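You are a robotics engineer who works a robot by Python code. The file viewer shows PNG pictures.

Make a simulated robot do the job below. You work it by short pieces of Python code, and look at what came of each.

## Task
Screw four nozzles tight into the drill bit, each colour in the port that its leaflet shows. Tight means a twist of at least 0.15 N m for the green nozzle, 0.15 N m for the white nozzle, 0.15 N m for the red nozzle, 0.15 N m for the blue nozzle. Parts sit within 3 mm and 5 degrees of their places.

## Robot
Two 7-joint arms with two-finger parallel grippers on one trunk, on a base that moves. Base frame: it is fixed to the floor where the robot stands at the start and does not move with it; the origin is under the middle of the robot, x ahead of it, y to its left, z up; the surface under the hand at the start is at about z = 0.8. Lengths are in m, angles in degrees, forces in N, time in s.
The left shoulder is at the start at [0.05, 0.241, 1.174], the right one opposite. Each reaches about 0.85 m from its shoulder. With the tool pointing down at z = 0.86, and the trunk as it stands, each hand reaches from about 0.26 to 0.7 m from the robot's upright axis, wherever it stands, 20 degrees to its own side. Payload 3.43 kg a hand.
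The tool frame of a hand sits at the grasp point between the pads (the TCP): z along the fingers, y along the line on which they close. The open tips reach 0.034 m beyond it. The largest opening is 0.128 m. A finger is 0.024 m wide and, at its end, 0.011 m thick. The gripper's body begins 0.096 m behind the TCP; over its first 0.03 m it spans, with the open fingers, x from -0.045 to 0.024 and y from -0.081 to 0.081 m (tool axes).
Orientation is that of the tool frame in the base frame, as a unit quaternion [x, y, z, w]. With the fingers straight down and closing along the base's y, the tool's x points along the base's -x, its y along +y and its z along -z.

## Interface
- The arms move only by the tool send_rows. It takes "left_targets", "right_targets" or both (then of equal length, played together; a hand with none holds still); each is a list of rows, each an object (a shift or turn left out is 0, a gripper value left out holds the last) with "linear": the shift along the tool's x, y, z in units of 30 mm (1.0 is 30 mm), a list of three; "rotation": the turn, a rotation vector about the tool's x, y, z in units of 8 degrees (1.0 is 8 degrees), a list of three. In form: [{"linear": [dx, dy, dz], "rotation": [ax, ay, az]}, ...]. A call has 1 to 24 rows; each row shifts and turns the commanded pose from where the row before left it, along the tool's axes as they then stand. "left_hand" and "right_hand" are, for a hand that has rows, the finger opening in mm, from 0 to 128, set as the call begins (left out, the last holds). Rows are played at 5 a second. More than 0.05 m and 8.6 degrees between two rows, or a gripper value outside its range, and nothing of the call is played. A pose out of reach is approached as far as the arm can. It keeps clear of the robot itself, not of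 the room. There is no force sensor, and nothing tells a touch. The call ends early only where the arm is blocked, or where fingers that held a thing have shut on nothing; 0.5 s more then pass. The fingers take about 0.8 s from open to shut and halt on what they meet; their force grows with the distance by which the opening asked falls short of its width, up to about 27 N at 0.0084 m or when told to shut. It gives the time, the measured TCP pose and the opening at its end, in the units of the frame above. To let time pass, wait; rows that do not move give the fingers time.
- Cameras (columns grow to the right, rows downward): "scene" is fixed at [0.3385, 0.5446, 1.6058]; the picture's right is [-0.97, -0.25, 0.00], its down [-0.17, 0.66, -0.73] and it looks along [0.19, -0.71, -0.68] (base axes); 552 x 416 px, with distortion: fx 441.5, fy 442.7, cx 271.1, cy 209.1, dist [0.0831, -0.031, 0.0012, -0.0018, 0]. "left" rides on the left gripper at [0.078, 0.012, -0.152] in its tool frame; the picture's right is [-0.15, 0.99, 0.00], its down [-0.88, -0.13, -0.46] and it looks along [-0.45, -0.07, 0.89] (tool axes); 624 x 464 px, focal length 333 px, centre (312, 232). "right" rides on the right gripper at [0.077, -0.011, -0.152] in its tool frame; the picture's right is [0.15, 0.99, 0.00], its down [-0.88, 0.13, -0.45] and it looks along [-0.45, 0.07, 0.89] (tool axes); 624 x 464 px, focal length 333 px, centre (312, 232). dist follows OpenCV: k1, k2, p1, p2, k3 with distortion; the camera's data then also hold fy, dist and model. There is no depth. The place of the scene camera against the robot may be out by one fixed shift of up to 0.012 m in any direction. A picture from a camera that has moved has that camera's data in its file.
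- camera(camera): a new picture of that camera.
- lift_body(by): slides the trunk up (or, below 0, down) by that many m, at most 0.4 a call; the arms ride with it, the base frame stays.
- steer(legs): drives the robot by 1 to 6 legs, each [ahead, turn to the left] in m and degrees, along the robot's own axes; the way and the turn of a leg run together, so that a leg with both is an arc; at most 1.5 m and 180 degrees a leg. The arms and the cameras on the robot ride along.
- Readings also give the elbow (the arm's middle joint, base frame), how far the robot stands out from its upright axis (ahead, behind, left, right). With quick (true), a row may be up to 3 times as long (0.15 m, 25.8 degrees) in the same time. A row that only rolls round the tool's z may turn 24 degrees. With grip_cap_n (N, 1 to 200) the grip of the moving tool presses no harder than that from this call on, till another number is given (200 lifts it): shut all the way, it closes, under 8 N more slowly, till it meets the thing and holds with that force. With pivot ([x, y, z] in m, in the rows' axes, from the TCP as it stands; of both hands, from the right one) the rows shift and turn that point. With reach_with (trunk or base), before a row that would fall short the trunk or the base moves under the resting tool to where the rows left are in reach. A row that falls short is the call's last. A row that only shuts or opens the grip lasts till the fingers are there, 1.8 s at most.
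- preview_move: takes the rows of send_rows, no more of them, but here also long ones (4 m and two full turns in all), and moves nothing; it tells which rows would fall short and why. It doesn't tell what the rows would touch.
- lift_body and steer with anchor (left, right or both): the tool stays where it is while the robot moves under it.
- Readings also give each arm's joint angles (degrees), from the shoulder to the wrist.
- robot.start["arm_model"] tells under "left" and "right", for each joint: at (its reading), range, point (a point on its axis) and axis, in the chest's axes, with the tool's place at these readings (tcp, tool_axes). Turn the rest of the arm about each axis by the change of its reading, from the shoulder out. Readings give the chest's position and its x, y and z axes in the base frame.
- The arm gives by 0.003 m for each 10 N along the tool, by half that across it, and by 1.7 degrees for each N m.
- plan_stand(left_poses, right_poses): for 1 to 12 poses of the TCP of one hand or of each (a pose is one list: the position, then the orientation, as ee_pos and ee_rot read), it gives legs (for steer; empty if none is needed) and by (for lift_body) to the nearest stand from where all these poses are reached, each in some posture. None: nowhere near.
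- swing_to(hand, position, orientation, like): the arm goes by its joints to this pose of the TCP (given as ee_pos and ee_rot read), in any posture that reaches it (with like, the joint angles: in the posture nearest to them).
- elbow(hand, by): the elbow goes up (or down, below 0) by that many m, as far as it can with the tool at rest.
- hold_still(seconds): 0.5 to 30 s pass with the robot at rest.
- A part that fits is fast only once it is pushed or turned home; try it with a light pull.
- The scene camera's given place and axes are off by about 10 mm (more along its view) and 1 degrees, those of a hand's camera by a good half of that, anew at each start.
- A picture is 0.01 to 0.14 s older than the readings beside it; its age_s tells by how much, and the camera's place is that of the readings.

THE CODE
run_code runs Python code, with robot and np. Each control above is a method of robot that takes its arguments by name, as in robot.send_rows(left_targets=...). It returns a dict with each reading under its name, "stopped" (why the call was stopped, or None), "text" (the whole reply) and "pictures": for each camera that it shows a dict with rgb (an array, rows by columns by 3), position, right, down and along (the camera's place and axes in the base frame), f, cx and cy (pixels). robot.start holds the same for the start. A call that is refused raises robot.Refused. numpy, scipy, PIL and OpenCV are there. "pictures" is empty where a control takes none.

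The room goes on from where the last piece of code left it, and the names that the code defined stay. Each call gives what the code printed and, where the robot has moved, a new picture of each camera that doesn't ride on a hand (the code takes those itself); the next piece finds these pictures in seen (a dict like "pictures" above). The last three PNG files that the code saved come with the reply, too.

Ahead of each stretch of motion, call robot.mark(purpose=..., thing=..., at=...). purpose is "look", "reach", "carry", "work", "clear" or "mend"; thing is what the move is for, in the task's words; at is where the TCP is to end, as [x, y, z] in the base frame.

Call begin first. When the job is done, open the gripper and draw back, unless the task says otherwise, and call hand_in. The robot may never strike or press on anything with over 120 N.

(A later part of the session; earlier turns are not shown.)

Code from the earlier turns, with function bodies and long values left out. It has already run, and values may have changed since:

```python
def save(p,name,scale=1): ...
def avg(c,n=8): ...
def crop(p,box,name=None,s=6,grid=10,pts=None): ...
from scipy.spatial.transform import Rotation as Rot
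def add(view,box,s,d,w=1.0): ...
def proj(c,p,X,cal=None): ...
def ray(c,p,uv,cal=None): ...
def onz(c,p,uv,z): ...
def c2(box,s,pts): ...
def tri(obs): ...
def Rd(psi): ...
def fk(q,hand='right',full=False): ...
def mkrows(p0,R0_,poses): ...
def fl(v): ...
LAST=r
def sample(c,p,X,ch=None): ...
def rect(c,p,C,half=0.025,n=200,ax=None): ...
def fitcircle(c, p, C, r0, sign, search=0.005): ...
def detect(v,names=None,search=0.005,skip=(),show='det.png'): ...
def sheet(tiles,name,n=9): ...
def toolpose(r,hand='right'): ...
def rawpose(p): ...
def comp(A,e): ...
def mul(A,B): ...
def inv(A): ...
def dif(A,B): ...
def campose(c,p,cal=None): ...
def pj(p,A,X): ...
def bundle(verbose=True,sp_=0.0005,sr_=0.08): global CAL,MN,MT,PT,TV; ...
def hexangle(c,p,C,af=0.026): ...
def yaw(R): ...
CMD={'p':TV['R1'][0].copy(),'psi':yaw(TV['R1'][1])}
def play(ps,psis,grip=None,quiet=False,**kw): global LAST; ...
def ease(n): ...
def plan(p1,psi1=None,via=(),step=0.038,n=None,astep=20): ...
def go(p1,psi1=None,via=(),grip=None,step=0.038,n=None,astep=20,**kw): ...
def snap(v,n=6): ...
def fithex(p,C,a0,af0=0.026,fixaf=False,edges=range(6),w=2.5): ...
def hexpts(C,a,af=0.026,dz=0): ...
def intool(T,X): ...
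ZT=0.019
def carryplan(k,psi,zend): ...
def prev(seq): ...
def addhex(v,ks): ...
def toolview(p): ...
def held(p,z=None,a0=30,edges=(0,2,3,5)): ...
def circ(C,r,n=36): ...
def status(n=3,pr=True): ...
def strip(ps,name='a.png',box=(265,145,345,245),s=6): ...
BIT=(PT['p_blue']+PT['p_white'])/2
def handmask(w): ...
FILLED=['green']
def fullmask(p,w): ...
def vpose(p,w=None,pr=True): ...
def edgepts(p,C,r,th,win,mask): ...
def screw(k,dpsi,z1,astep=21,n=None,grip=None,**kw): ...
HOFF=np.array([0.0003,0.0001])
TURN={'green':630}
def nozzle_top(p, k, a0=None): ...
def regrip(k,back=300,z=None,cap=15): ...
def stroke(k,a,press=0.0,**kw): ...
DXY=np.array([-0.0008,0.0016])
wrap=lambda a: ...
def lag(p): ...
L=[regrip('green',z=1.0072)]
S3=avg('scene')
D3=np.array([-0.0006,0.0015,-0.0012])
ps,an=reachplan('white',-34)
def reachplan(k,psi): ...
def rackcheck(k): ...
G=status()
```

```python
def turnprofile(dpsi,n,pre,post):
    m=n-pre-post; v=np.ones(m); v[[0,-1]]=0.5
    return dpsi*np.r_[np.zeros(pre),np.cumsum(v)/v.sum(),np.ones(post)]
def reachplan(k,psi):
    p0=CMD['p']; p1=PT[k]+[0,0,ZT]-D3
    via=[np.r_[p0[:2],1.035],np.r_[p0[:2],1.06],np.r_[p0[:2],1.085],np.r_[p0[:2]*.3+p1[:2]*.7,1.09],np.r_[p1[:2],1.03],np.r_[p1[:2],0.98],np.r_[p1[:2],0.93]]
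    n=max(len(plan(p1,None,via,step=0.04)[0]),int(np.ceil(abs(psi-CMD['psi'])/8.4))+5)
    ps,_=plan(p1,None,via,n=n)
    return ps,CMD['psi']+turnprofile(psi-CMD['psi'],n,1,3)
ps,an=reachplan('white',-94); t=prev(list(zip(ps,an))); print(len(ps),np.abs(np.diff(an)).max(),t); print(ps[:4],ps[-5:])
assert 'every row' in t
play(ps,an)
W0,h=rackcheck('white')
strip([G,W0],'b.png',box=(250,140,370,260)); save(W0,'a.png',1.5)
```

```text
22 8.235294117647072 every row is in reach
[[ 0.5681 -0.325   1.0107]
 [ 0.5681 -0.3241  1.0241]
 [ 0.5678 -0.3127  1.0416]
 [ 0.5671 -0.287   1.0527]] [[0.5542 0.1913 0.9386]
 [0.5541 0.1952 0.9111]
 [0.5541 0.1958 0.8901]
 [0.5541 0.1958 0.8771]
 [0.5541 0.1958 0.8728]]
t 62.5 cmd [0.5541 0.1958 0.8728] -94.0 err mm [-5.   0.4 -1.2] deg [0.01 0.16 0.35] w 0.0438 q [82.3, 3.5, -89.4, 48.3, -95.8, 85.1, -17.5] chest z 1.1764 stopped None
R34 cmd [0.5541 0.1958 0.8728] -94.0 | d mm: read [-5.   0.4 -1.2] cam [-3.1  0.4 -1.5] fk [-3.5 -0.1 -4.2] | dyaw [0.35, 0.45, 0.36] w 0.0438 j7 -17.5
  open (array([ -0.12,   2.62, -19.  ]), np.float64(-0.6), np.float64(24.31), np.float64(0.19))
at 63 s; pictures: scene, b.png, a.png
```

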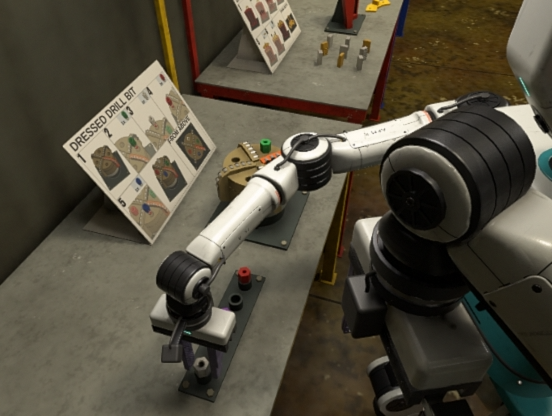

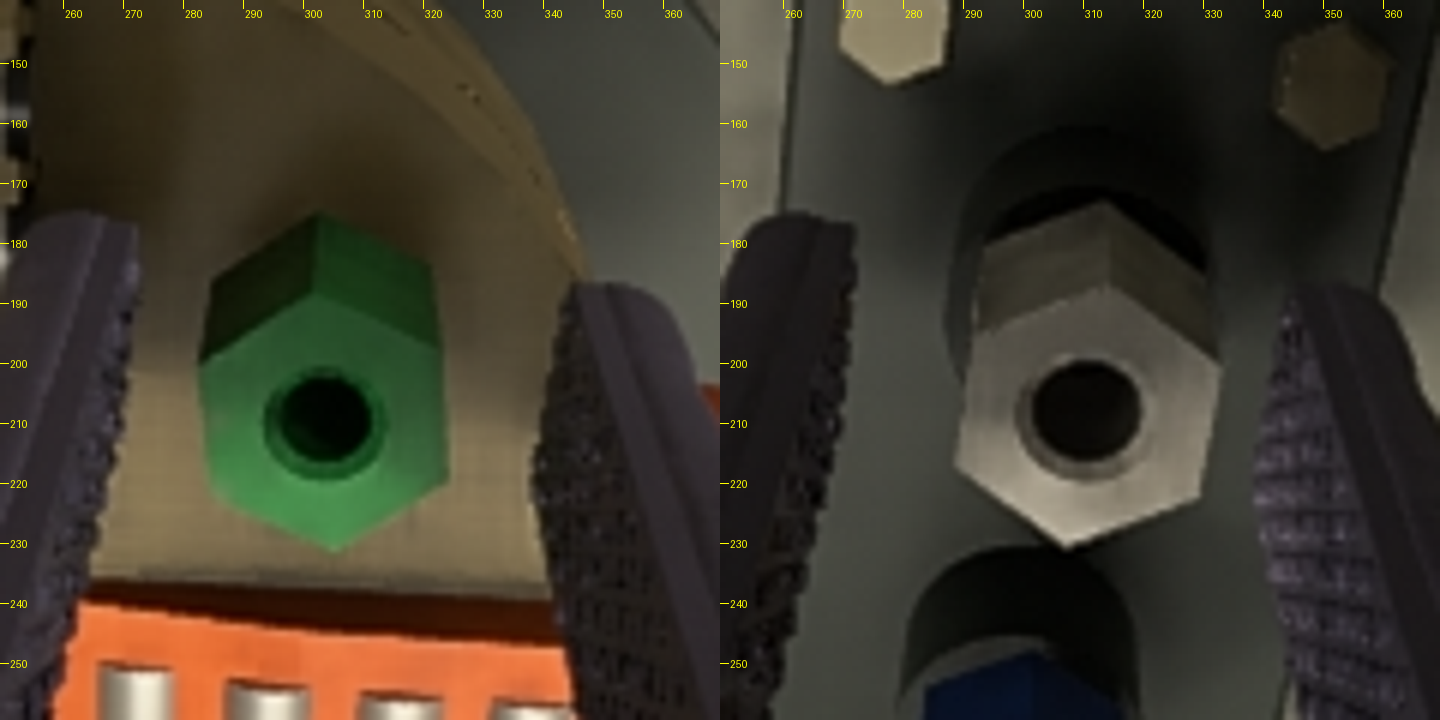

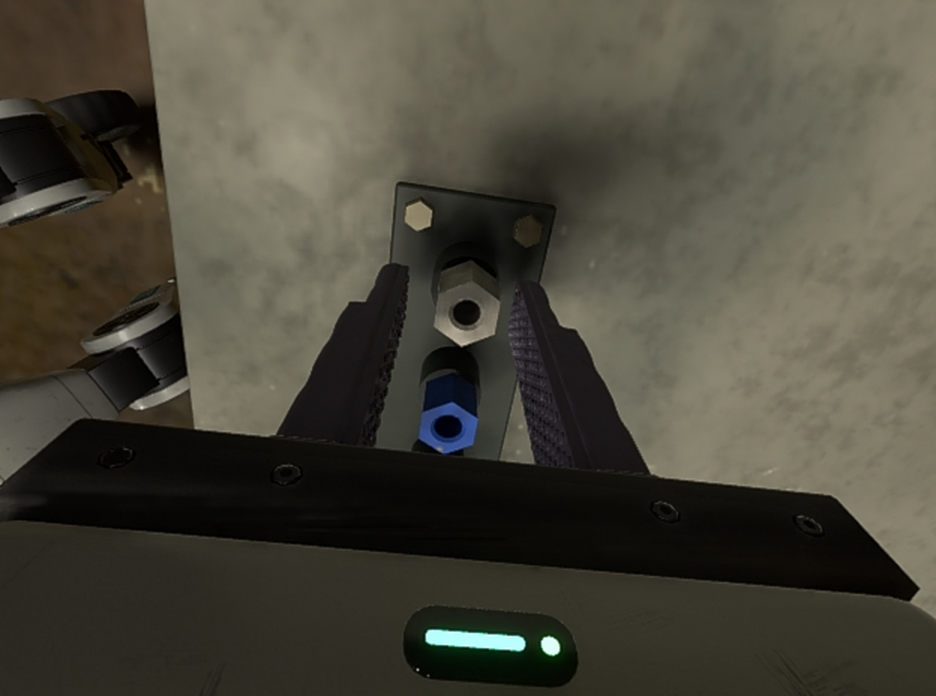

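```python
def grab(h):
    tgt=CMD['p']+Rot.from_euler('z',CMD['psi'],degrees=True).apply(np.r_[h[0][:2]*1e-3-[0.0001,0.0001],0])
    play([tgt],[CMD['psi']+h[1]],grip=0,quiet=True,grip_cap_n=200)
    b=status(); print('  held',held(b)); return b
W1=grab(h)
def carryplan(k,psi,zend,dxy):
    p0=CMD['p']; p1=np.r_[PT['p_'+k][:2]-dxy,zend]
    via=[p0+[0,0,.07],p0+[0,0,.14],np.r_[p0[:2],1.08],np.r_[p0[:2]*.8+p1[:2]*.2,1.12],np.r_[p1[:2],1.11],np.r_[p1[:2],1.075]]
    n=max(len(plan(p1,None,via,step=0.04)[0]),int(np.ceil(abs(psi-CMD['psi'])/8.4))+4)
    ps,_=plan(p1,None,via,n=n)
    return ps,CMD['psi']+turnprofile(psi-CMD['psi'],n,2,1)
ps,an=carryplan('white',18,1.032,np.array([-0.0012,0.0015]))
print(np.c_[ps,an,np.linalg.norm(ps[:,:2]-BIT[:2],axis=1)])
seq=list(zip(ps,an))[1::2]
print(len(seq),prev(seq+[(ps[-1]-[0,0,.024],a) for a in (18,22,26,30,34)]))
print(prev(seq+[(ps[-1]-[0,0,.024],a) for a in (18,-100,-200,-300,-310,-315,-320,-325)]))
```

```text
R35 cmd [0.5566 0.1958 0.8728] -94.6 | d mm: read [-4.5  1.9 -0.2] cam [-4.2  1.4 -0.4] fk [-3.2  0.  -3.3] | dyaw [0.55, 0.62, 0.45] w 0.0235 j7 -17.8
  held (array([  0.63,   0.14, -19.  ]), np.float64(0.12), np.float64(24.31), np.float64(0.16))
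[[  0.5566   0.1958   0.8779 -94.6      0.4614]
 [  0.5567   0.1958   0.8924 -94.6      0.4614]
 [  0.5567   0.1956   0.9153 -91.2882   0.4612]
 [  0.5569   0.1943   0.9452 -84.6647   0.4598]
 [  0.5578   0.1884   0.9797 -78.0412   0.4539]
 [  0.5604   0.1721   1.014  -71.4176   0.4376]
 [  0.5647   0.1446   1.041  -64.7941   0.41  ]
 [  0.57     0.1109   1.0597 -58.1706   0.3762]
 [  0.5758   0.0745   1.0724 -51.5471   0.3399]
 [  0.5817   0.037    1.0811 -44.9235   0.3025]
 [  0.5877  -0.0011   1.0869 -38.3      0.2648]
 [  0.5937  -0.0394   1.0904 -31.6765   0.2271]
 [  0.5998  -0.0779   1.092  -25.0529   0.1896]
 [  0.6059  -0.1164   1.0917 -18.4294   0.153 ]
 [  0.6119  -0.1548   1.0893 -11.8059   0.1178]
 [  0.6178  -0.1921   1.0846  -5.1824   0.0868]
 [  0.6231  -0.2258   1.0771   1.4412   0.0653]
 [  0.6274  -0.2528   1.0659   8.0647   0.0576]
 [  0.6298  -0.2681   1.0502  14.6882   0.0587]
 [  0.6302  -0.2708   1.0366  18.       0.0593]
 [  0.6302  -0.2709   1.032   18.       0.0593]]
10 right hand would fall short: row 14, 15 (row 14: joint 7 at its end (1 is at the shoulder); short by 0.002 m and 4.0 degrees; another posture of the arm reaches the last pose; with reach_with the robot looks for a place from which the rows are in reach)
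every row is in reach
at 63 s; pictures: scene
```

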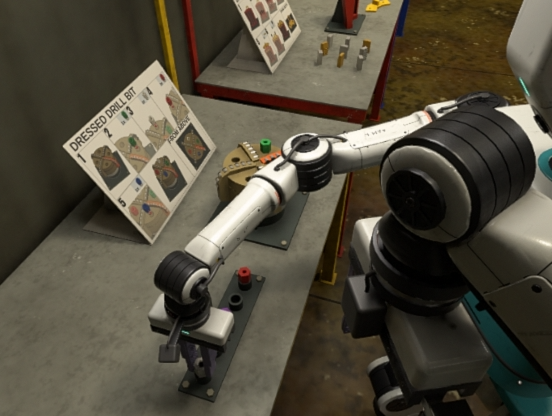

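```python
def hover(k):
    global HOFF
    if k not in FILLED: FILLED.append(k)
    b=status(); T=vpose(b); h=held(b); HOFF=h[0][:2]*1e-3
    nz=T[0][:2]+Rot.from_euler('z',CMD['psi'],degrees=True).apply(np.r_[HOFF,0])[:2]
    b['err']=PT['p_'+k][:2]-nz; print('  held',h,'to port mm',b['err']*1e3,'tilt',np.degrees(T[1].apply([0,0,1])[:2]))
    crop(b,(275,155,335,235),'b.png',s=10,pts=proj(None,b,circ(PT['p_'+k],.0105,18))); save(b,'a.png',1.5)
    return b
robot.mark(purpose='carry',thing='white nozzle',at=fl(np.r_[PT['p_white'][:2],1.010]))
play(ps,an)
W2=hover('white')
```

```text
t 68.0 cmd [ 0.6302 -0.2709  1.032 ] 18.0 err mm [-2.5  0.6 -0.1] deg [0.21 0.15 0.3 ] w 0.0235 q [99.8, 70.1, -86.7, 78.6, -89.0, 102.9, -165.6] chest z 1.1781 stopped None
R36 cmd [ 0.6302 -0.2709  1.032 ] 18.0 | d mm: read [-2.5  0.6 -0.1] cam [-3.4 -0.7 -0.1] fk [-2.8  0.3 -4.1] | dyaw [0.3, 0.13, 0.18] w 0.0235 j7 -165.6
  visual R36 [ 0.6276 -0.2706  1.0309] d mm [-2.63  0.29 -1.11] n 141 med 0.07 sd [0.09 0.08 0.11]
  held (array([  0.59,   0.09, -19.  ]), np.float64(-0.14), np.float64(24.19), np.float64(0.15)) to port mm [0.8987 0.9418] tilt [-0.1207  0.2609]
at 68 s; pictures: scene, b.png, a.png
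```

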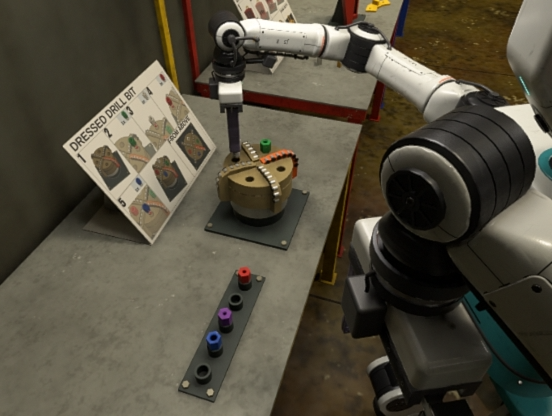

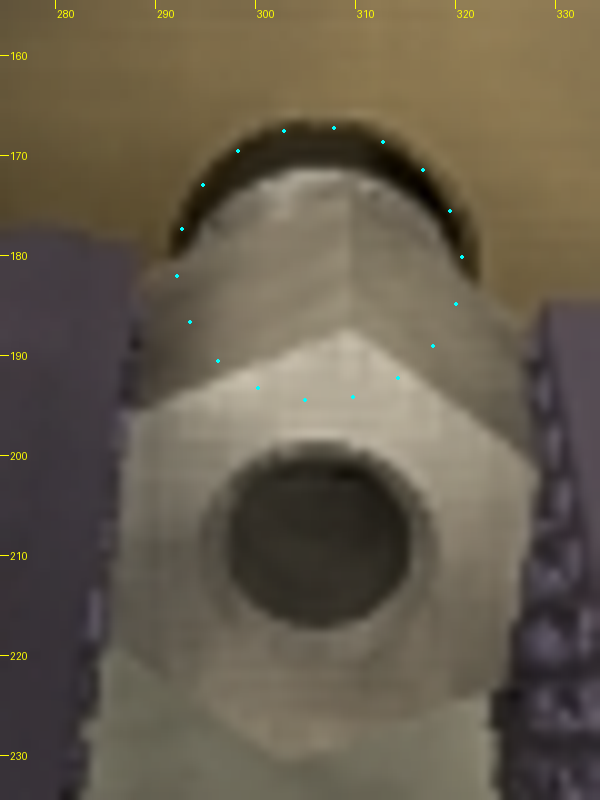

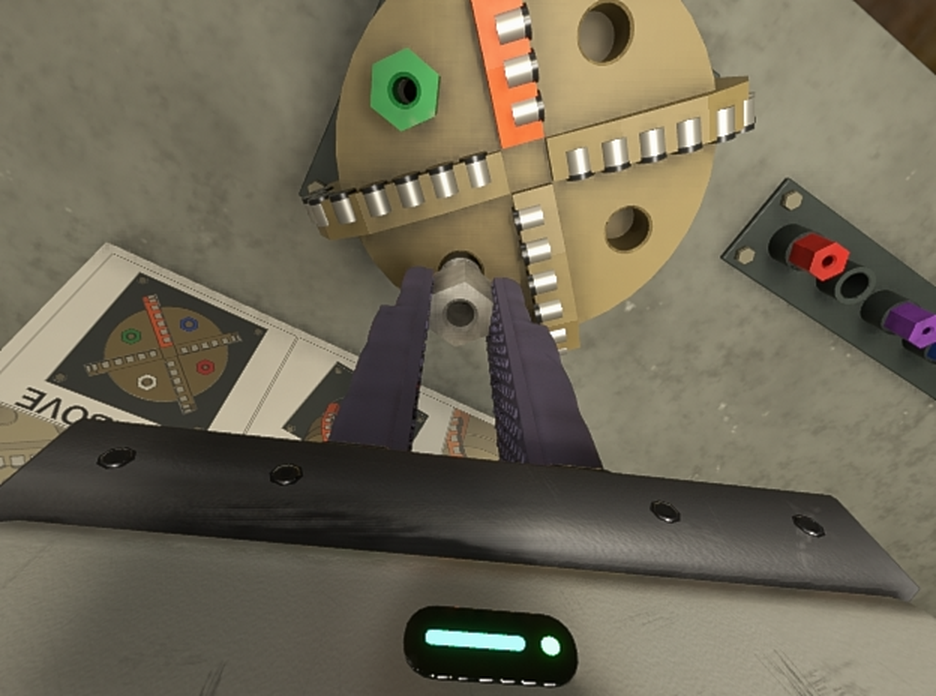

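```python
def insert(k,b,gain=0.75):
    global DXY,DZ
    d=b['Tv'][0]-CMD['p']; DZ=d[2]
    xy=CMD['p'][:2]+b['err']*gain; z1=1.0101-DZ-0.004; u=ease(6)
    ps=[np.r_[CMD['p'][:2]+(xy-CMD['p'][:2])*min(1,(i+1)/1.5),CMD['p'][2]+(z1-CMD['p'][2])*t] for i,t in enumerate(u)]
    play(ps,[CMD['psi']]*6,quiet=True); c=status(); T=vpose(c); h=held(c); print('  held',h)
    DXY=PT['p_'+k][:2]-Rot.from_euler('z',CMD['psi'],degrees=True).apply(np.r_[HOFF,0])[:2]-CMD['p'][:2]
    TURN[k]=0
    assert abs(T[0][2]-1.0101)<0.0025 and np.abs(h[0][:2]).max()<2
    return c
W3=insert('white',W2)
robot.mark(purpose='work',thing='white nozzle',at=fl(np.r_[PT['p_white'][:2],1.005]))
W4=stroke('white',330)
strip([W2,W3,W4],'b.png')
```

```text
R37 cmd [ 0.6309 -0.2702  1.0072] 18.0 | d mm: read [-2.5  1.9  2.8] cam [-1.7  0.4  1.7] fk [-1.4  0.6 -2.8] | dyaw [0.19, 0.12, 0.06] w 0.0235 j7 -165.3
  visual R37 [ 0.6285 -0.2693  1.0092] d mm [-2.4   0.87  1.97] n 122 med 0.06 sd [0.1  0.08 0.11]
  held (array([  0.55,   0.14, -19.  ]), np.float64(-0.13), np.float64(24.2), np.float64(0.16))
R38 cmd [ 0.6311 -0.2704  1.0054] -312.0 | d mm: read [-3.   2.   2.1] cam [-2.   2.8  2.5] fk [-1.8  1.2 -1.1] | dyaw [0.31, 0.34, 0.42] w 0.0235 j7 164.4
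  visual R38 [ 0.6286 -0.2697  1.0073] d mm [-2.55  0.7   1.89] n 175 med 0.08 sd [0.08 0.08 0.11]
  turned 330 (array([  0.59,   0.03, -19.  ]), np.float64(0.31), np.float64(24.23), np.float64(0.14))
at 73 s; pictures: scene, b.png
```

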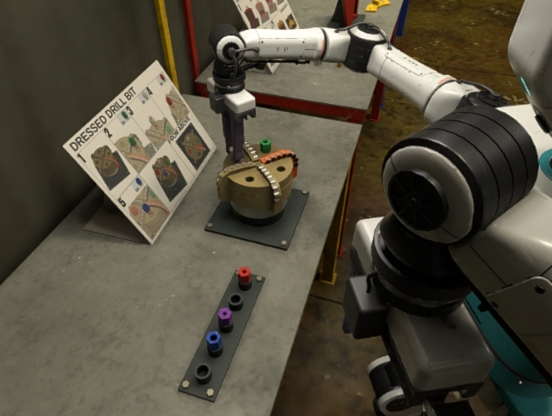

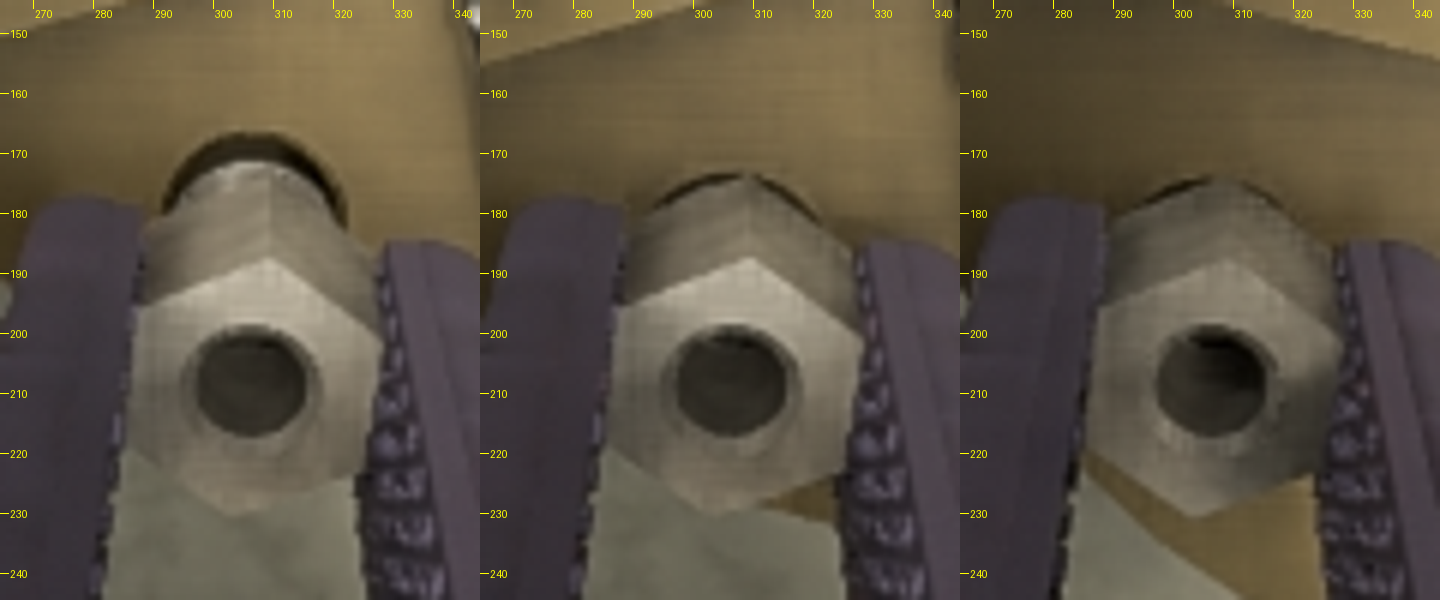

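```python
def rundown(k):
    global HOFF
    HOFF=np.zeros(2); L=[]
    for z in (1.0078,1.0068,1.0064):
        L.append(regrip(k,z=z-DZ)); L.append(stroke(k,300,0.0005))
        if not L[-1]['free']: break
    strip(L,'b.png',s=3); return L
DXY=np.array([-0.0024,0.0008])
L=rundown('white')
```

```text
R39 cmd [ 0.6314 -0.2702  1.0089] -12.0 | d mm: read [-1.8  2.1 -0.6] cam [-1.3  0.8 -1. ] fk [-1.6  0.6 -4.6] | dyaw [0.41, 0.51, 0.48] w 0.0385 j7 -135.8
  visual R39 [ 0.6299 -0.2689  1.0079] d mm [-1.55  1.34 -1.03] n 95 med 0.07 sd [0.12 0.08 0.13]
  open (array([ -0.79,  -0.42, -19.  ]), np.float64(0.29), np.float64(24.24), np.float64(0.13)) top by axis 0.9889 by size 0.9893 angle 18.7
  shut 0.024 78.8
R40 cmd [ 0.6314 -0.2702  1.0067] -312.0 | d mm: read [-2.6  2.  -1. ] cam [-2.   1.8  0.2] fk [-2.   1.6 -3.8] | dyaw [0.41, 0.33, 0.35] w 0.0238 j7 164.5
  visual R40 [ 0.6293 -0.2689  1.0058] d mm [-2.18  1.25 -0.9 ] n 174 med 0.07 sd [0.07 0.08 0.11]
  turned 630 (array([ -0.5 ,   0.08, -19.  ]), np.float64(-0.06), np.float64(24.15), np.float64(0.13))
R41 cmd [ 0.6314 -0.2702  1.0079] -12.0 | d mm: read [-2.8  2.4 -1.1] cam [-2.4  2.2 -2.2] fk [-2.   1.1 -5.6] | dyaw [0.52, 0.73, 0.64] w 0.0378 j7 -135.7
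  visual R41 [ 0.6292 -0.2684  1.006 ] d mm [-2.23  1.75 -1.89] n 96 med 0.07 sd [0.12 0.08 0.13]
  open (array([ -0.02,  -0.67, -19.  ]), np.float64(0.24), np.float64(24.29), np.float64(0.12)) top by axis 0.9871 by size 0.9877 angle 18.9
  shut 0.0239 87.7
R42 cmd [ 0.6314 -0.2702  1.0057] -312.0 | d mm: read [-3.2  2.4 -1.9] cam [-2.4  1.6 -0.4] fk [-2.7  0.8 -4.2] | dyaw [0.26, 0.45, 0.28] w 0.024 j7 164.5
  visual R42 [ 0.6291 -0.2691  1.0043] d mm [-2.33  1.14 -1.49] n 174 med 0.07 sd [0.07 0.07 0.11]
  turned 930 (array([ -0.05,   0.1 , -19.  ]), np.float64(0.32), np.float64(24.16), np.float64(0.16))
R43 cmd [ 0.6314 -0.2702  1.0075] -12.0 | d mm: read [-2.   1.1 -1.1] cam [-2.   1.7 -1.1] fk [-1.9  1.1 -4.9] | dyaw [0.64, 0.65, 0.64] w 0.0376 j7 -135.8
  visual R43 [ 0.6294 -0.2688  1.0055] d mm [-2.01  1.38 -2.01] n 95 med 0.06 sd [0.11 0.08 0.14]
  open (array([ -0.76,  -0.52, -19.  ]), np.float64(0.21), np.float64(24.11), np.float64(0.11)) top by axis 0.9854 by size 0.9859 angle 18.8
  shut 0.024 97.0
R44 cmd [ 0.6314 -0.2702  1.0053] -312.0 | d mm: read [-3.   2.1 -0.8] cam [-1.4  1.1 -2.3] fk [-2.2  1.1 -4.9] | dyaw [0.05, 0.15, 0.08] w 0.0236 j7 164.7
  visual R44 [ 0.6293 -0.2691  1.0035] d mm [-2.18  1.14 -1.8 ] n 174 med 0.06 sd [0.07 0.07 0.11]
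  turned 1230 (array([ -0.58,   0.06, -19.  ]), np.float64(-0.05), np.float64(24.07), np.float64(0.14))
at 101 s; pictures: scene, b.png
```

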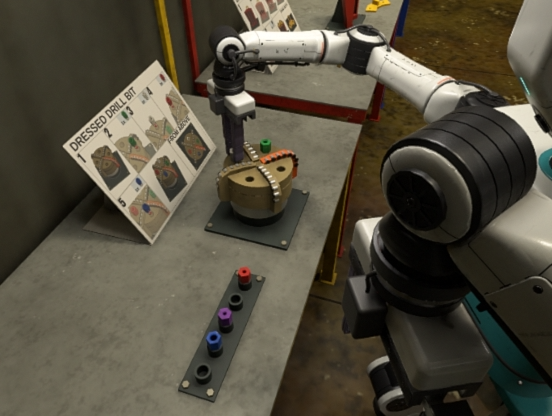

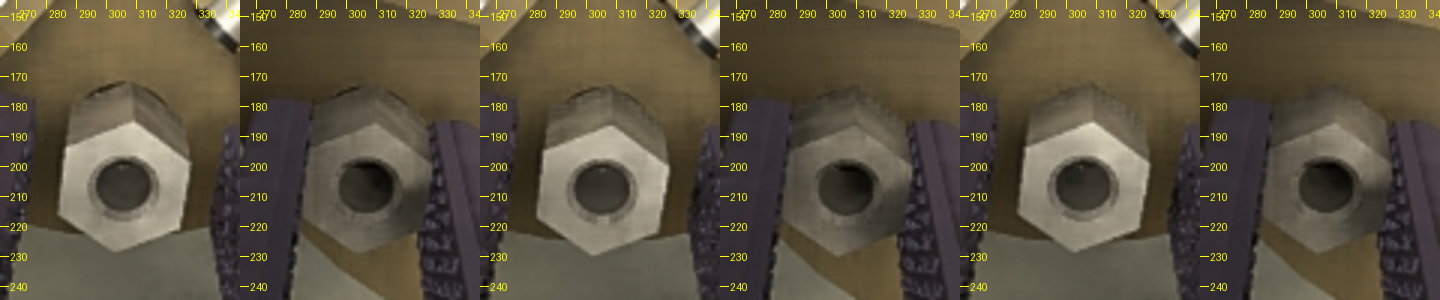

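```python
def finish(k,z):
    L=[regrip(k,z=z)]
    L.append(stroke(k,192,0.0003))
    if L[-1]['free']: L.append(stroke(k,29,n=5))
    for p in L[1:]:
        h=held(p,z=0.0215,a0=30 if p['free'] else 39); print(p['name'],'lag',round(lag(p),2),h,'nozzle angle',p['cmd']['psi']+lag(p)+h[1])
    strip(L,'b.png'); crop(avg('scene'),(215,120,300,195),'a.png',10); return L
L=finish('white',1.0075)
```

```text
R45 cmd [ 0.6314 -0.2702  1.0075] -12.0 | d mm: read [-2.4  1.5 -2.4] cam [-1.2  0.3 -2.9] fk [-2.2  0.1 -6.6] | dyaw [0.52, 0.49, 0.39] w 0.0377 j7 -135.8
  visual R45 [ 0.6291 -0.2692  1.0045] d mm [-2.37  0.95 -2.98] n 95 med 0.06 sd [0.12 0.08 0.13]
  open (array([ -0.74,  -0.07, -19.  ]), np.float64(0.16), np.float64(24.1), np.float64(0.13)) top by axis 0.9837 by size 0.9847 angle 18.6
  shut 0.0238 106.2
R46 cmd [ 0.6314 -0.2702  1.0061] -204.0 | d mm: read [-4.4  2.1 -3.2] cam [-1.8  1.1 -2.4] fk [-3.8  0.9 -5.2] | dyaw [0.35, 0.44, 0.33] w 0.0238 j7 56.6
  visual R46 [ 0.6292 -0.2692  1.0044] d mm [-2.28  1.04 -1.75] n 27 med 0.05 sd [0.11 0.28 1.18]
  turned 1422 (array([ -0.53,   0.12, -19.  ]), np.float64(-0.35), np.float64(24.06), np.float64(0.16))
R47 cmd [ 0.6314 -0.2702  1.006 ] -233.0 | d mm: read [-1.8  0.5 -2.1] cam [-2.6  0.1 -2.9] fk [-2.2 -0.4 -5.5] | dyaw [0.79, 0.82, 0.63] w 0.0257 j7 85.0
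  visual R47 [ 0.6297 -0.2704  1.0024] d mm [-1.77 -0.23 -3.54] n 61 med 0.08 sd [0.14 0.22 0.29]
  turned 1451 (array([  1.14,   0.1 , -19.  ]), np.float64(9.88), np.float64(24.1), np.float64(0.16))
R46 lag 0.41 (array([  0.52,   0.27, -21.5 ]), np.float64(-0.31), np.float64(24.39), np.float64(0.16)) nozzle angle -203.90025542897607
R47 lag 0.81 (array([  2.21,   0.26, -21.5 ]), np.float64(9.68), np.float64(24.53), np.float64(0.25)) nozzle angle -222.50881805485417
at 110 s; pictures: scene, b.png, a.png
```

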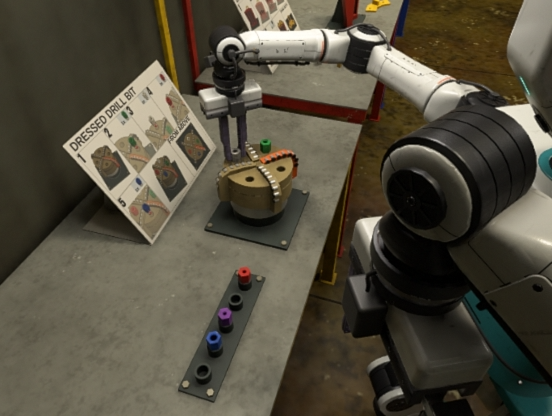

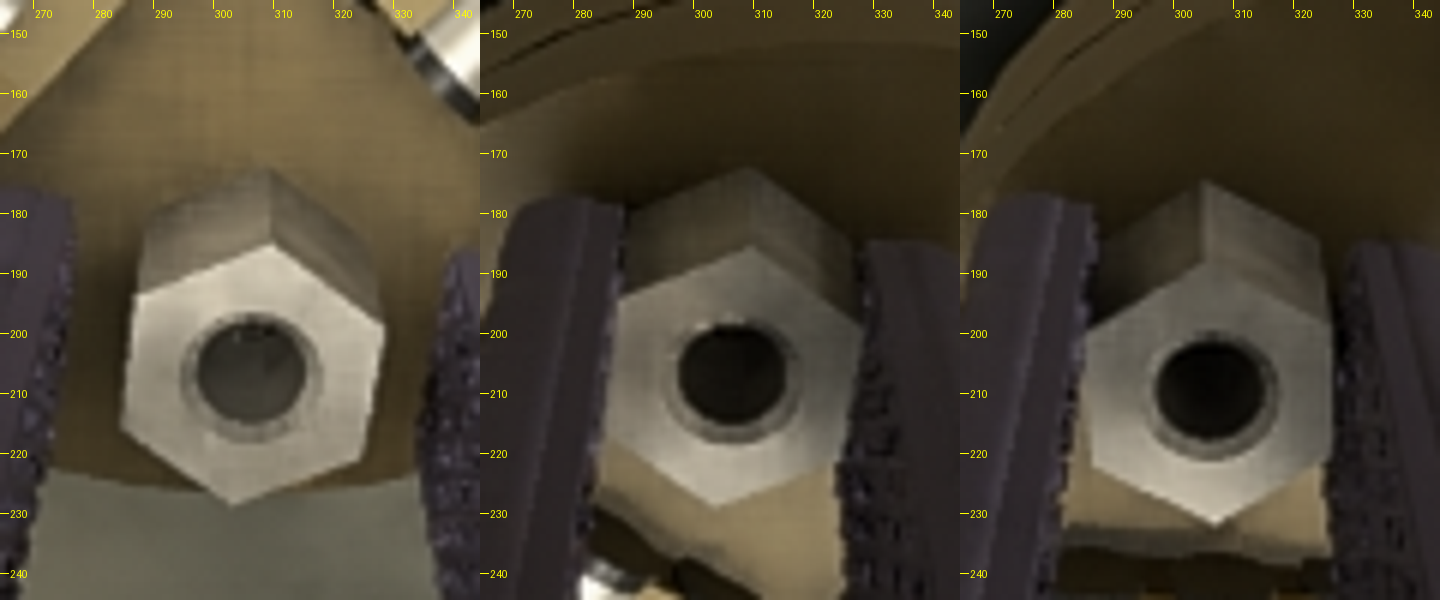

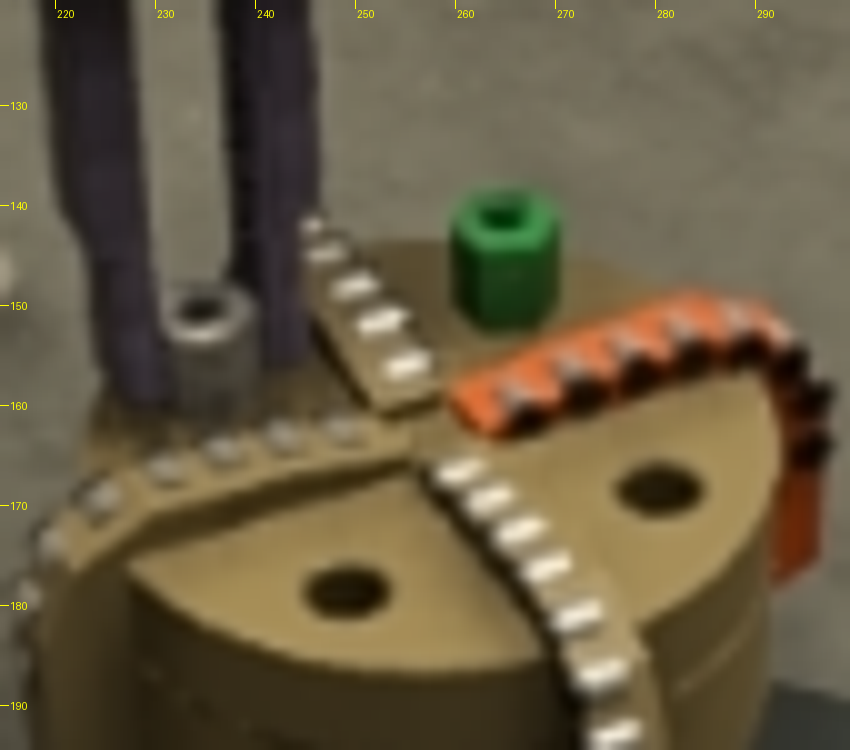

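```python
p=stroke('white',3,n=2,grip_cap_n=22); h=held(p,z=0.0215,a0=42); print('lag',round(lag(p),2),h,'nozzle angle',p['cmd']['psi']+lag(p)+h[1])
D3=np.array([-0.0032,0.0012,-0.0018])
ps,an=reachplan('red',-94); t=prev(list(zip(ps,an))); print(len(ps),np.abs(np.diff(an)).max(),t); print(np.c_[ps,an,np.linalg.norm(ps[:,:2]-BIT[:2],axis=1)])
```

```text
R48 cmd [ 0.6314 -0.2702  1.006 ] -236.0 | d mm: read [-1.7  0.4 -2.2] cam [-0.9  0.3 -2.7] fk [-2.4  0.4 -5.4] | dyaw [0.82, 0.91, 0.91] w 0.0258 j7 87.9
  visual R48 [ 0.6299 -0.2705  1.0026] d mm [-1.52 -0.32 -3.39] n 67 med 0.07 sd [0.14 0.22 0.29]
  turned 1454 (array([  1.3,   0.2, -19. ]), np.float64(12.55), np.float64(24.16), np.float64(0.26))
lag 0.88 (array([  0.63,   2.26, -21.5 ]), np.float64(11.23), np.float64(24.53), np.float64(0.46)) nozzle angle -223.8946632713635
22 8.352941176470608 every row is in reach
[[   0.6314   -0.2702    1.009  -236.        0.0605]
 [   0.6314   -0.2701    1.0177 -231.8235    0.0604]
 [   0.6309   -0.2687    1.0314 -223.4706    0.0598]
 [   0.6278   -0.2601    1.0468 -215.1176    0.0568]
 [   0.6214   -0.2426    1.0571 -206.7647    0.0551]
 [   0.6134   -0.2209    1.062  -198.4118    0.0613]
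 [   0.6051   -0.198     1.0631 -190.0588    0.0754]
 [   0.5967   -0.1751    1.0615 -181.7059    0.0938]
 [   0.5884   -0.1524    1.0576 -173.3529    0.1142]
 [   0.5803   -0.1302    1.0516 -165.        0.1355]
 [   0.5724   -0.1085    1.0434 -156.6471    0.1568]
 [   0.5649   -0.0879    1.0327 -148.2941    0.1776]
 [   0.5579   -0.0687    1.0193 -139.9412    0.1971]
 [   0.5517   -0.0519    1.0026 -131.5882    0.2144]
 [   0.5469   -0.0386    0.9828 -123.2353    0.2281]
 [   0.5436   -0.0297    0.9603 -114.8824    0.2372]
 [   0.542    -0.0253    0.9373 -106.5294    0.2418]
 [   0.5415   -0.0238    0.916   -98.1765    0.2434]
 [   0.5413   -0.0234    0.898   -94.        0.2438]
 [   0.5413   -0.0234    0.8845  -94.        0.2438]
 [   0.5413   -0.0234    0.8761  -94.        0.2438]
 [   0.5413   -0.0234    0.8734  -94.        0.2438]]
at 111 s; pictures: scene
```

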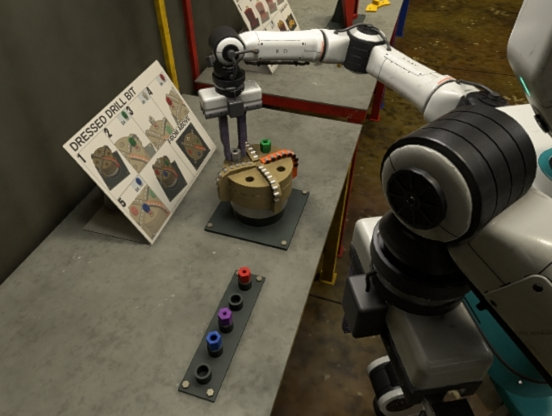

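```python
def release(k,a0):
    robot.mark(purpose='clear',thing=k+' nozzle',at=fl(CMD['p']))
    play([CMD['p']+[0,0,0.001]],[CMD['psi']],grip=42,quiet=True)
    G=status(); h=held(G,z=0.0205,a0=a0,edges=range(6)); print('  released',h,'lag',round(lag(G),2),'nozzle angle',CMD['psi']+lag(G)+h[1])
    assert LAST['right_grip_width']>0.038
    return G
G=release('white',42)
robot.mark(purpose='reach',thing='red nozzle',at=fl(PT['red']+[0,0,ZT]))
ps,an=reachplan('red',-154.4); t=prev(list(zip(ps,an))); print(len(ps),np.abs(np.diff(an)).max(),t); print(ps[:4],ps[-5:])
assert 'every row' in t
play(ps,an)
E0,h=rackcheck('red')
strip([G,E0],'b.png',box=(250,140,370,260))
```

```text
R49 cmd [ 0.6314 -0.2702  1.007 ] -236.0 | d mm: read [-2.7  2.9 -1. ] cam [-0.6  1.4 -2.1] fk [-2.4  0.6 -5. ] | dyaw [0.31, 0.41, 0.31] w 0.0411 j7 88.7
  released (array([  0.59,   1.12, -20.5 ]), np.float64(13.98), np.float64(24.02), np.float64(0.17)) lag 0.37 nozzle angle -221.6465728186222
15 8.160000000000025 every row is in reach
[[ 0.6314 -0.2702  1.0134]
 [ 0.6309 -0.2688  1.0313]
 [ 0.6253 -0.2533  1.0522]
 [ 0.6143 -0.2233  1.0617]] [[ 0.5433 -0.0289  0.957 ]
 [ 0.5416 -0.0242  0.9241]
 [ 0.5413 -0.0234  0.8969]
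 [ 0.5413 -0.0234  0.8793]
 [ 0.5413 -0.0234  0.8734]]
t 115.8 cmd [ 0.5413 -0.0234  0.8734] -154.4 err mm [-3.2  0.6 -2.9] deg [-0.09 -0.14  0.28] w 0.0419 q [84.1, 46.6, -95.0, 96.1, -95.2, 81.3, 48.0] chest z 1.1786 stopped None
R50 cmd [ 0.5413 -0.0234  0.8734] -154.4 | d mm: read [-3.2  0.6 -2.9] cam [-2.2  1.1 -1.7] fk [-3.8 -0.9 -7.8] | dyaw [0.28, 0.32, 0.34] w 0.0419 j7 48.0
  open (array([  0.52,  -1.43, -19.  ]), np.float64(-0.1), np.float64(24.27), np.float64(0.16))
at 116 s; pictures: scene, b.png
```

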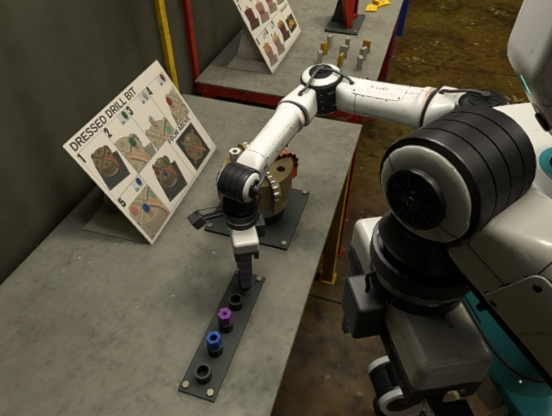

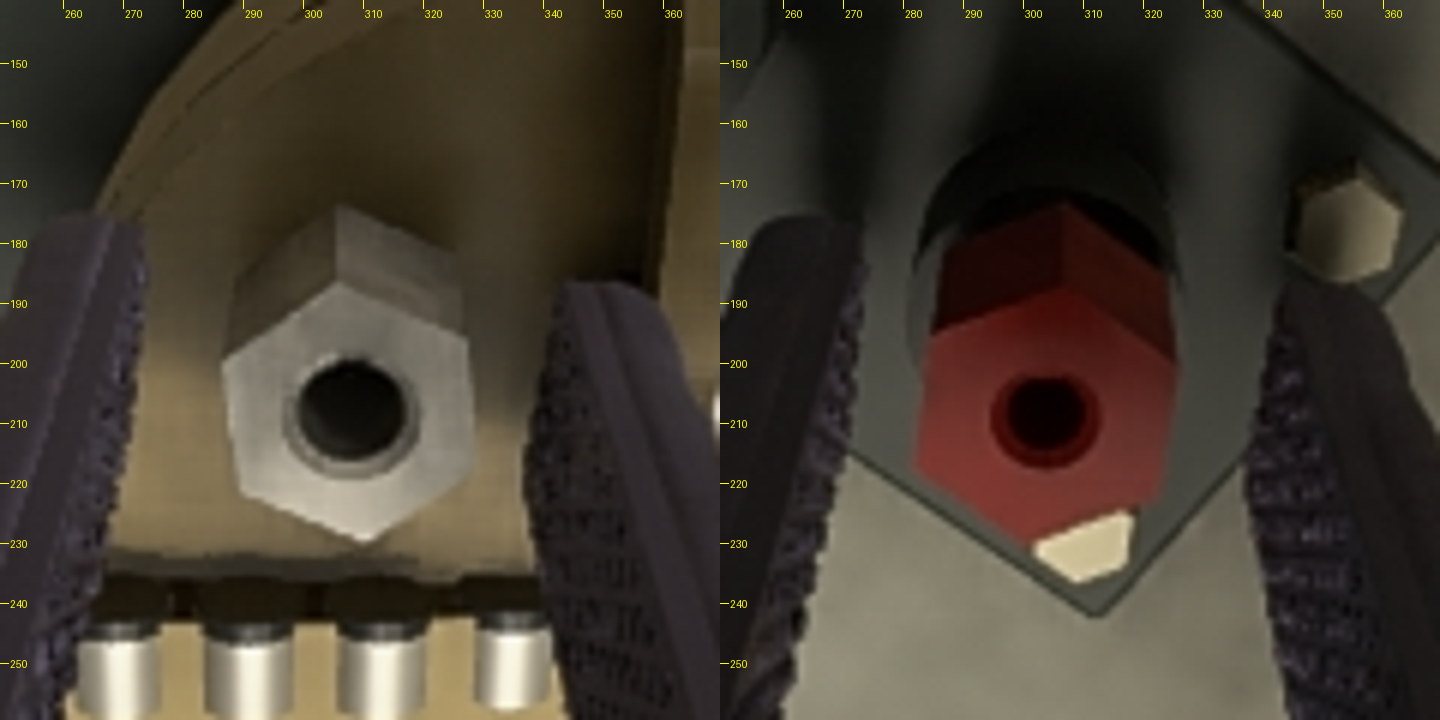

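```python
E1=grab(h)
ps,an=carryplan('red',-42,1.033,np.array([-0.0022,0.0008]))
print(np.c_[ps,an,np.linalg.norm(ps[:,:2]-BIT[:2],axis=1)])
seq=list(zip(ps,an))[1::2]
print(len(seq),prev(seq+[(ps[-1]-[0,0,.024],a) for a in (-42,-100,-200,-300,-304,-308,-312,-316,-320)]))
```

```text
R51 cmd [ 0.5403 -0.0222  0.8734] -154.5 | d mm: read [-3.5 -0.2 -2.8] cam [-1.7  0.3 -3.7] fk [-3.4 -1.  -8.6] | dyaw [0.38, 0.56, 0.34] w 0.0235 j7 48.2
  held (array([  1.  ,   0.24, -19.  ]), np.float64(-0.93), np.float64(24.36), np.float64(0.2))
[[   0.5403   -0.0222    0.8776 -154.5       0.2451]
 [   0.5403   -0.0222    0.8895 -154.5       0.2451]
 [   0.5403   -0.0222    0.9081 -150.4821    0.2451]
 [   0.5403   -0.0224    0.9319 -142.4464    0.2449]
 [   0.5405   -0.0234    0.9588 -134.4107    0.2439]
 [   0.541    -0.0259    0.9865 -126.375     0.2413]
 [   0.5421   -0.0315    1.0138 -118.3393    0.2357]
 [   0.5442   -0.0417    1.0396 -110.3036    0.2253]
 [   0.5474   -0.058     1.0619 -102.2679    0.2087]
 [   0.5518   -0.0799    1.0784  -94.2321    0.1864]
 [   0.5569   -0.1054    1.0883  -86.1964    0.1605]
 [   0.5623   -0.1325    1.0921  -78.1607    0.1332]
 [   0.5677   -0.1597    1.0899  -70.125     0.1057]
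 [   0.5727   -0.1844    1.0811  -62.0893    0.081 ]
 [   0.5761   -0.2014    1.0655  -54.0536    0.0641]
 [   0.5773   -0.2074    1.0484  -46.0179    0.0582]
 [   0.5774   -0.2081    1.0369  -42.        0.0575]
 [   0.5774   -0.2081    1.033   -42.        0.0575]]
9 right hand would fall short: row 15, 16, 17, 18 (row 15: joint 7 at its end (1 is at the shoulder); short by 0.0 m and 4.0 degrees; another posture of the arm reaches the last pose; with reach_with the robot looks for a place from which the rows are in reach)
at 117 s; pictures: scene
```

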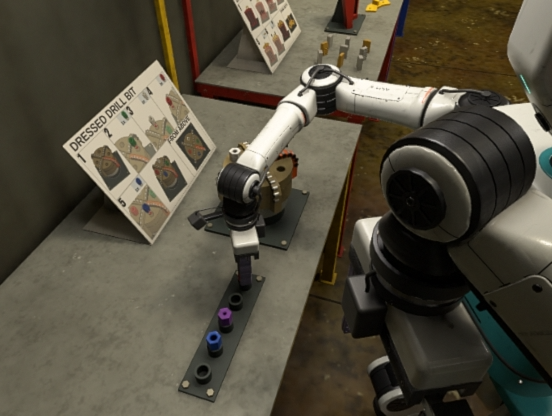

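```python
robot.mark(purpose='carry',thing='red nozzle',at=fl(np.r_[PT['p_red'][:2],1.010]))
ps,an=carryplan('red',-37,1.033,np.array([-0.0022,0.0008]))
play(ps,an)
E2=hover('red')
```

```text
t 121.0 cmd [ 0.5774 -0.2081  1.033 ] -37.0 err mm [-3.  -0.3 -1.9] deg [0.29 0.14 0.28] w 0.0235 q [99.1, 71.3, -85.4, 95.5, -85.6, 102.6, -94.4] chest z 1.1783 stopped None
R52 cmd [ 0.5774 -0.2081  1.033 ] -37.0 | d mm: read [-3.  -0.3 -1.9] cam [-2.9 -0.8 -1.2] fk [-2.8 -0.9 -6.2] | dyaw [0.27, 0.24, 0.08] w 0.0235 j7 -94.4
  visual R52 [ 0.5745 -0.2078  1.0306] d mm [-2.88  0.38 -2.41] n 111 med 0.08 sd [0.07 0.09 0.39]
  held (array([  1.03,   0.31, -19.  ]), np.float64(0.74), np.float64(24.46), np.float64(0.28)) to port mm [-0.3335  0.791 ] tilt [-0.0147  0.2878]
at 121 s; pictures: scene, b.png, a.png
```

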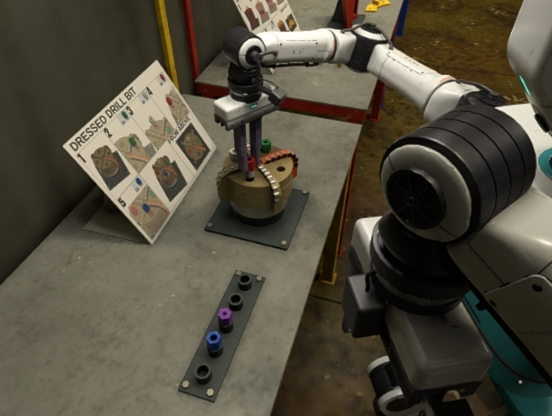

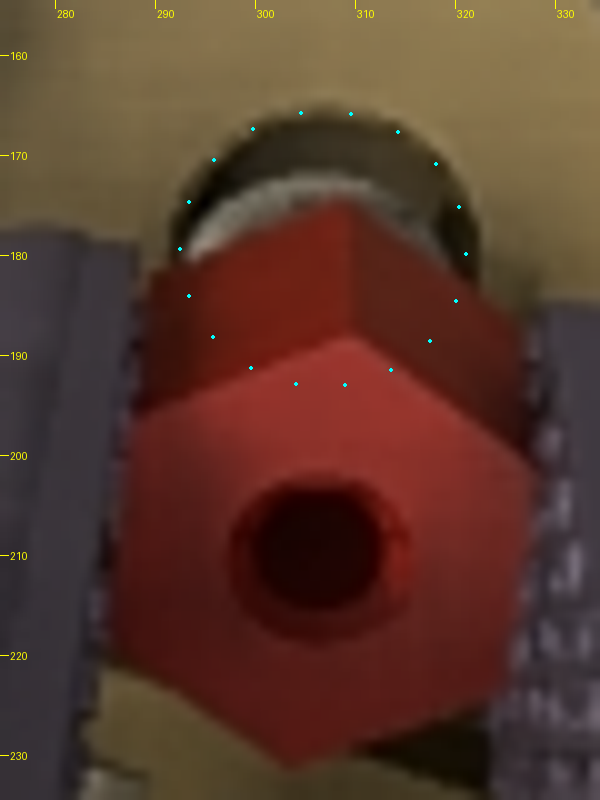

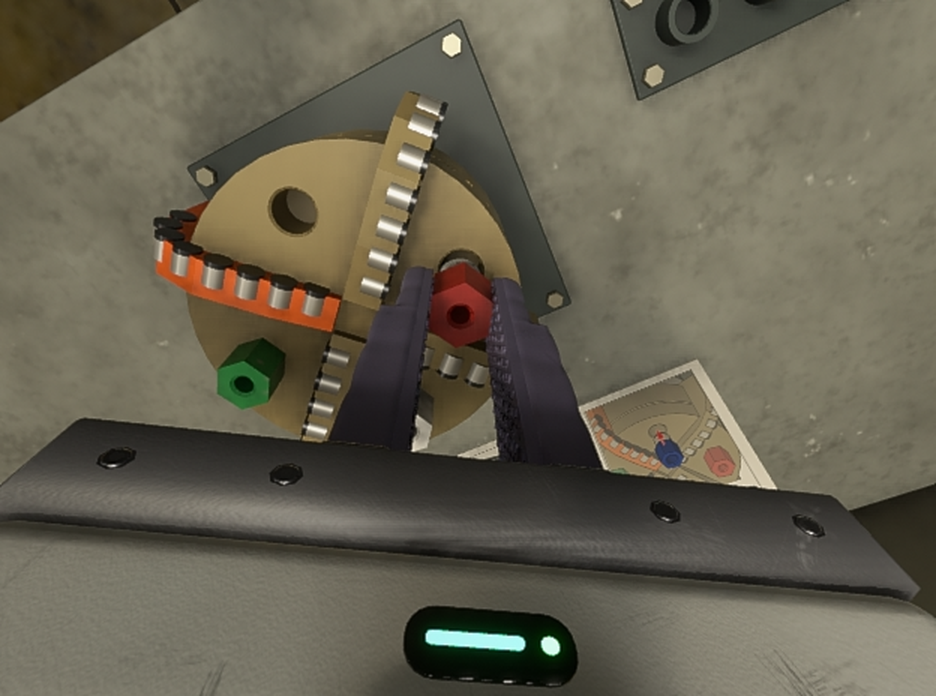

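```python
def insert(k,b,zc,gain=0.75):
    global DXY,DZ
    d=b['Tv'][0]-CMD['p']; DZ=d[2]
    xy=CMD['p'][:2]+b['err']*gain; z1=zc-DZ-0.0035; u=ease(6)
    ps=[np.r_[CMD['p'][:2]+(xy-CMD['p'][:2])*min(1,(i+1)/1.5),CMD['p'][2]+(z1-CMD['p'][2])*t] for i,t in enumerate(u)]
    play(ps,[CMD['psi']]*6,quiet=True); c=status(); T=vpose(c); h=held(c); print('  held',h)
    DXY=PT['p_'+k][:2]-Rot.from_euler('z',CMD['psi'],degrees=True).apply(np.r_[HOFF,0])[:2]-CMD['p'][:2]
    TURN[k]=0
    assert abs(T[0][2]-zc)<0.0025 and np.abs(h[0][:2]).max()<2
    return c
HOFF=np.array([0.0006,0.0001]); E2['err']=np.array([0.0,0.0005])
E3=insert('red',E2,1.0085)
robot.mark(purpose='work',thing='red nozzle',at=fl(np.r_[PT['p_red'][:2],1.005]))
E4=stroke('red',260)
strip([E2,E3,E4],'b.png')
```

```text
R53 cmd [ 0.5774 -0.2078  1.0074] -37.0 | d mm: read [-4.   0.4  1.7] cam [-3.2  0.7  0.9] fk [-2.4 -0.7 -3.4] | dyaw [0.27, 0.24, 0.21] w 0.0235 j7 -94.5
  visual R53 [ 0.575  -0.2074  1.0086] d mm [-2.45  0.42  1.24] n 106 med 0.08 sd [0.07 0.1  0.37]
  held (array([  0.97,   0.3 , -19.  ]), np.float64(-0.52), np.float64(24.48), np.float64(0.12))
R54 cmd [ 0.5778 -0.2086  1.006 ] -297.0 | d mm: read [-3.9  2.9  2.4] cam [-2.3  1.3  1.5] fk [-2.2  0.9 -3.5] | dyaw [0.76, 0.75, 0.68] w 0.0235 j7 165.1
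  visual R54 [ 0.5752 -0.2077  1.0067] d mm [-2.56  0.93  0.76] n 89 med 0.07 sd [0.12 0.08 0.14]
  turned 260 (array([  0.86,   0.15, -19.  ]), np.float64(-0.22), np.float64(24.25), np.float64(0.18))
at 125 s; pictures: scene, b.png
```

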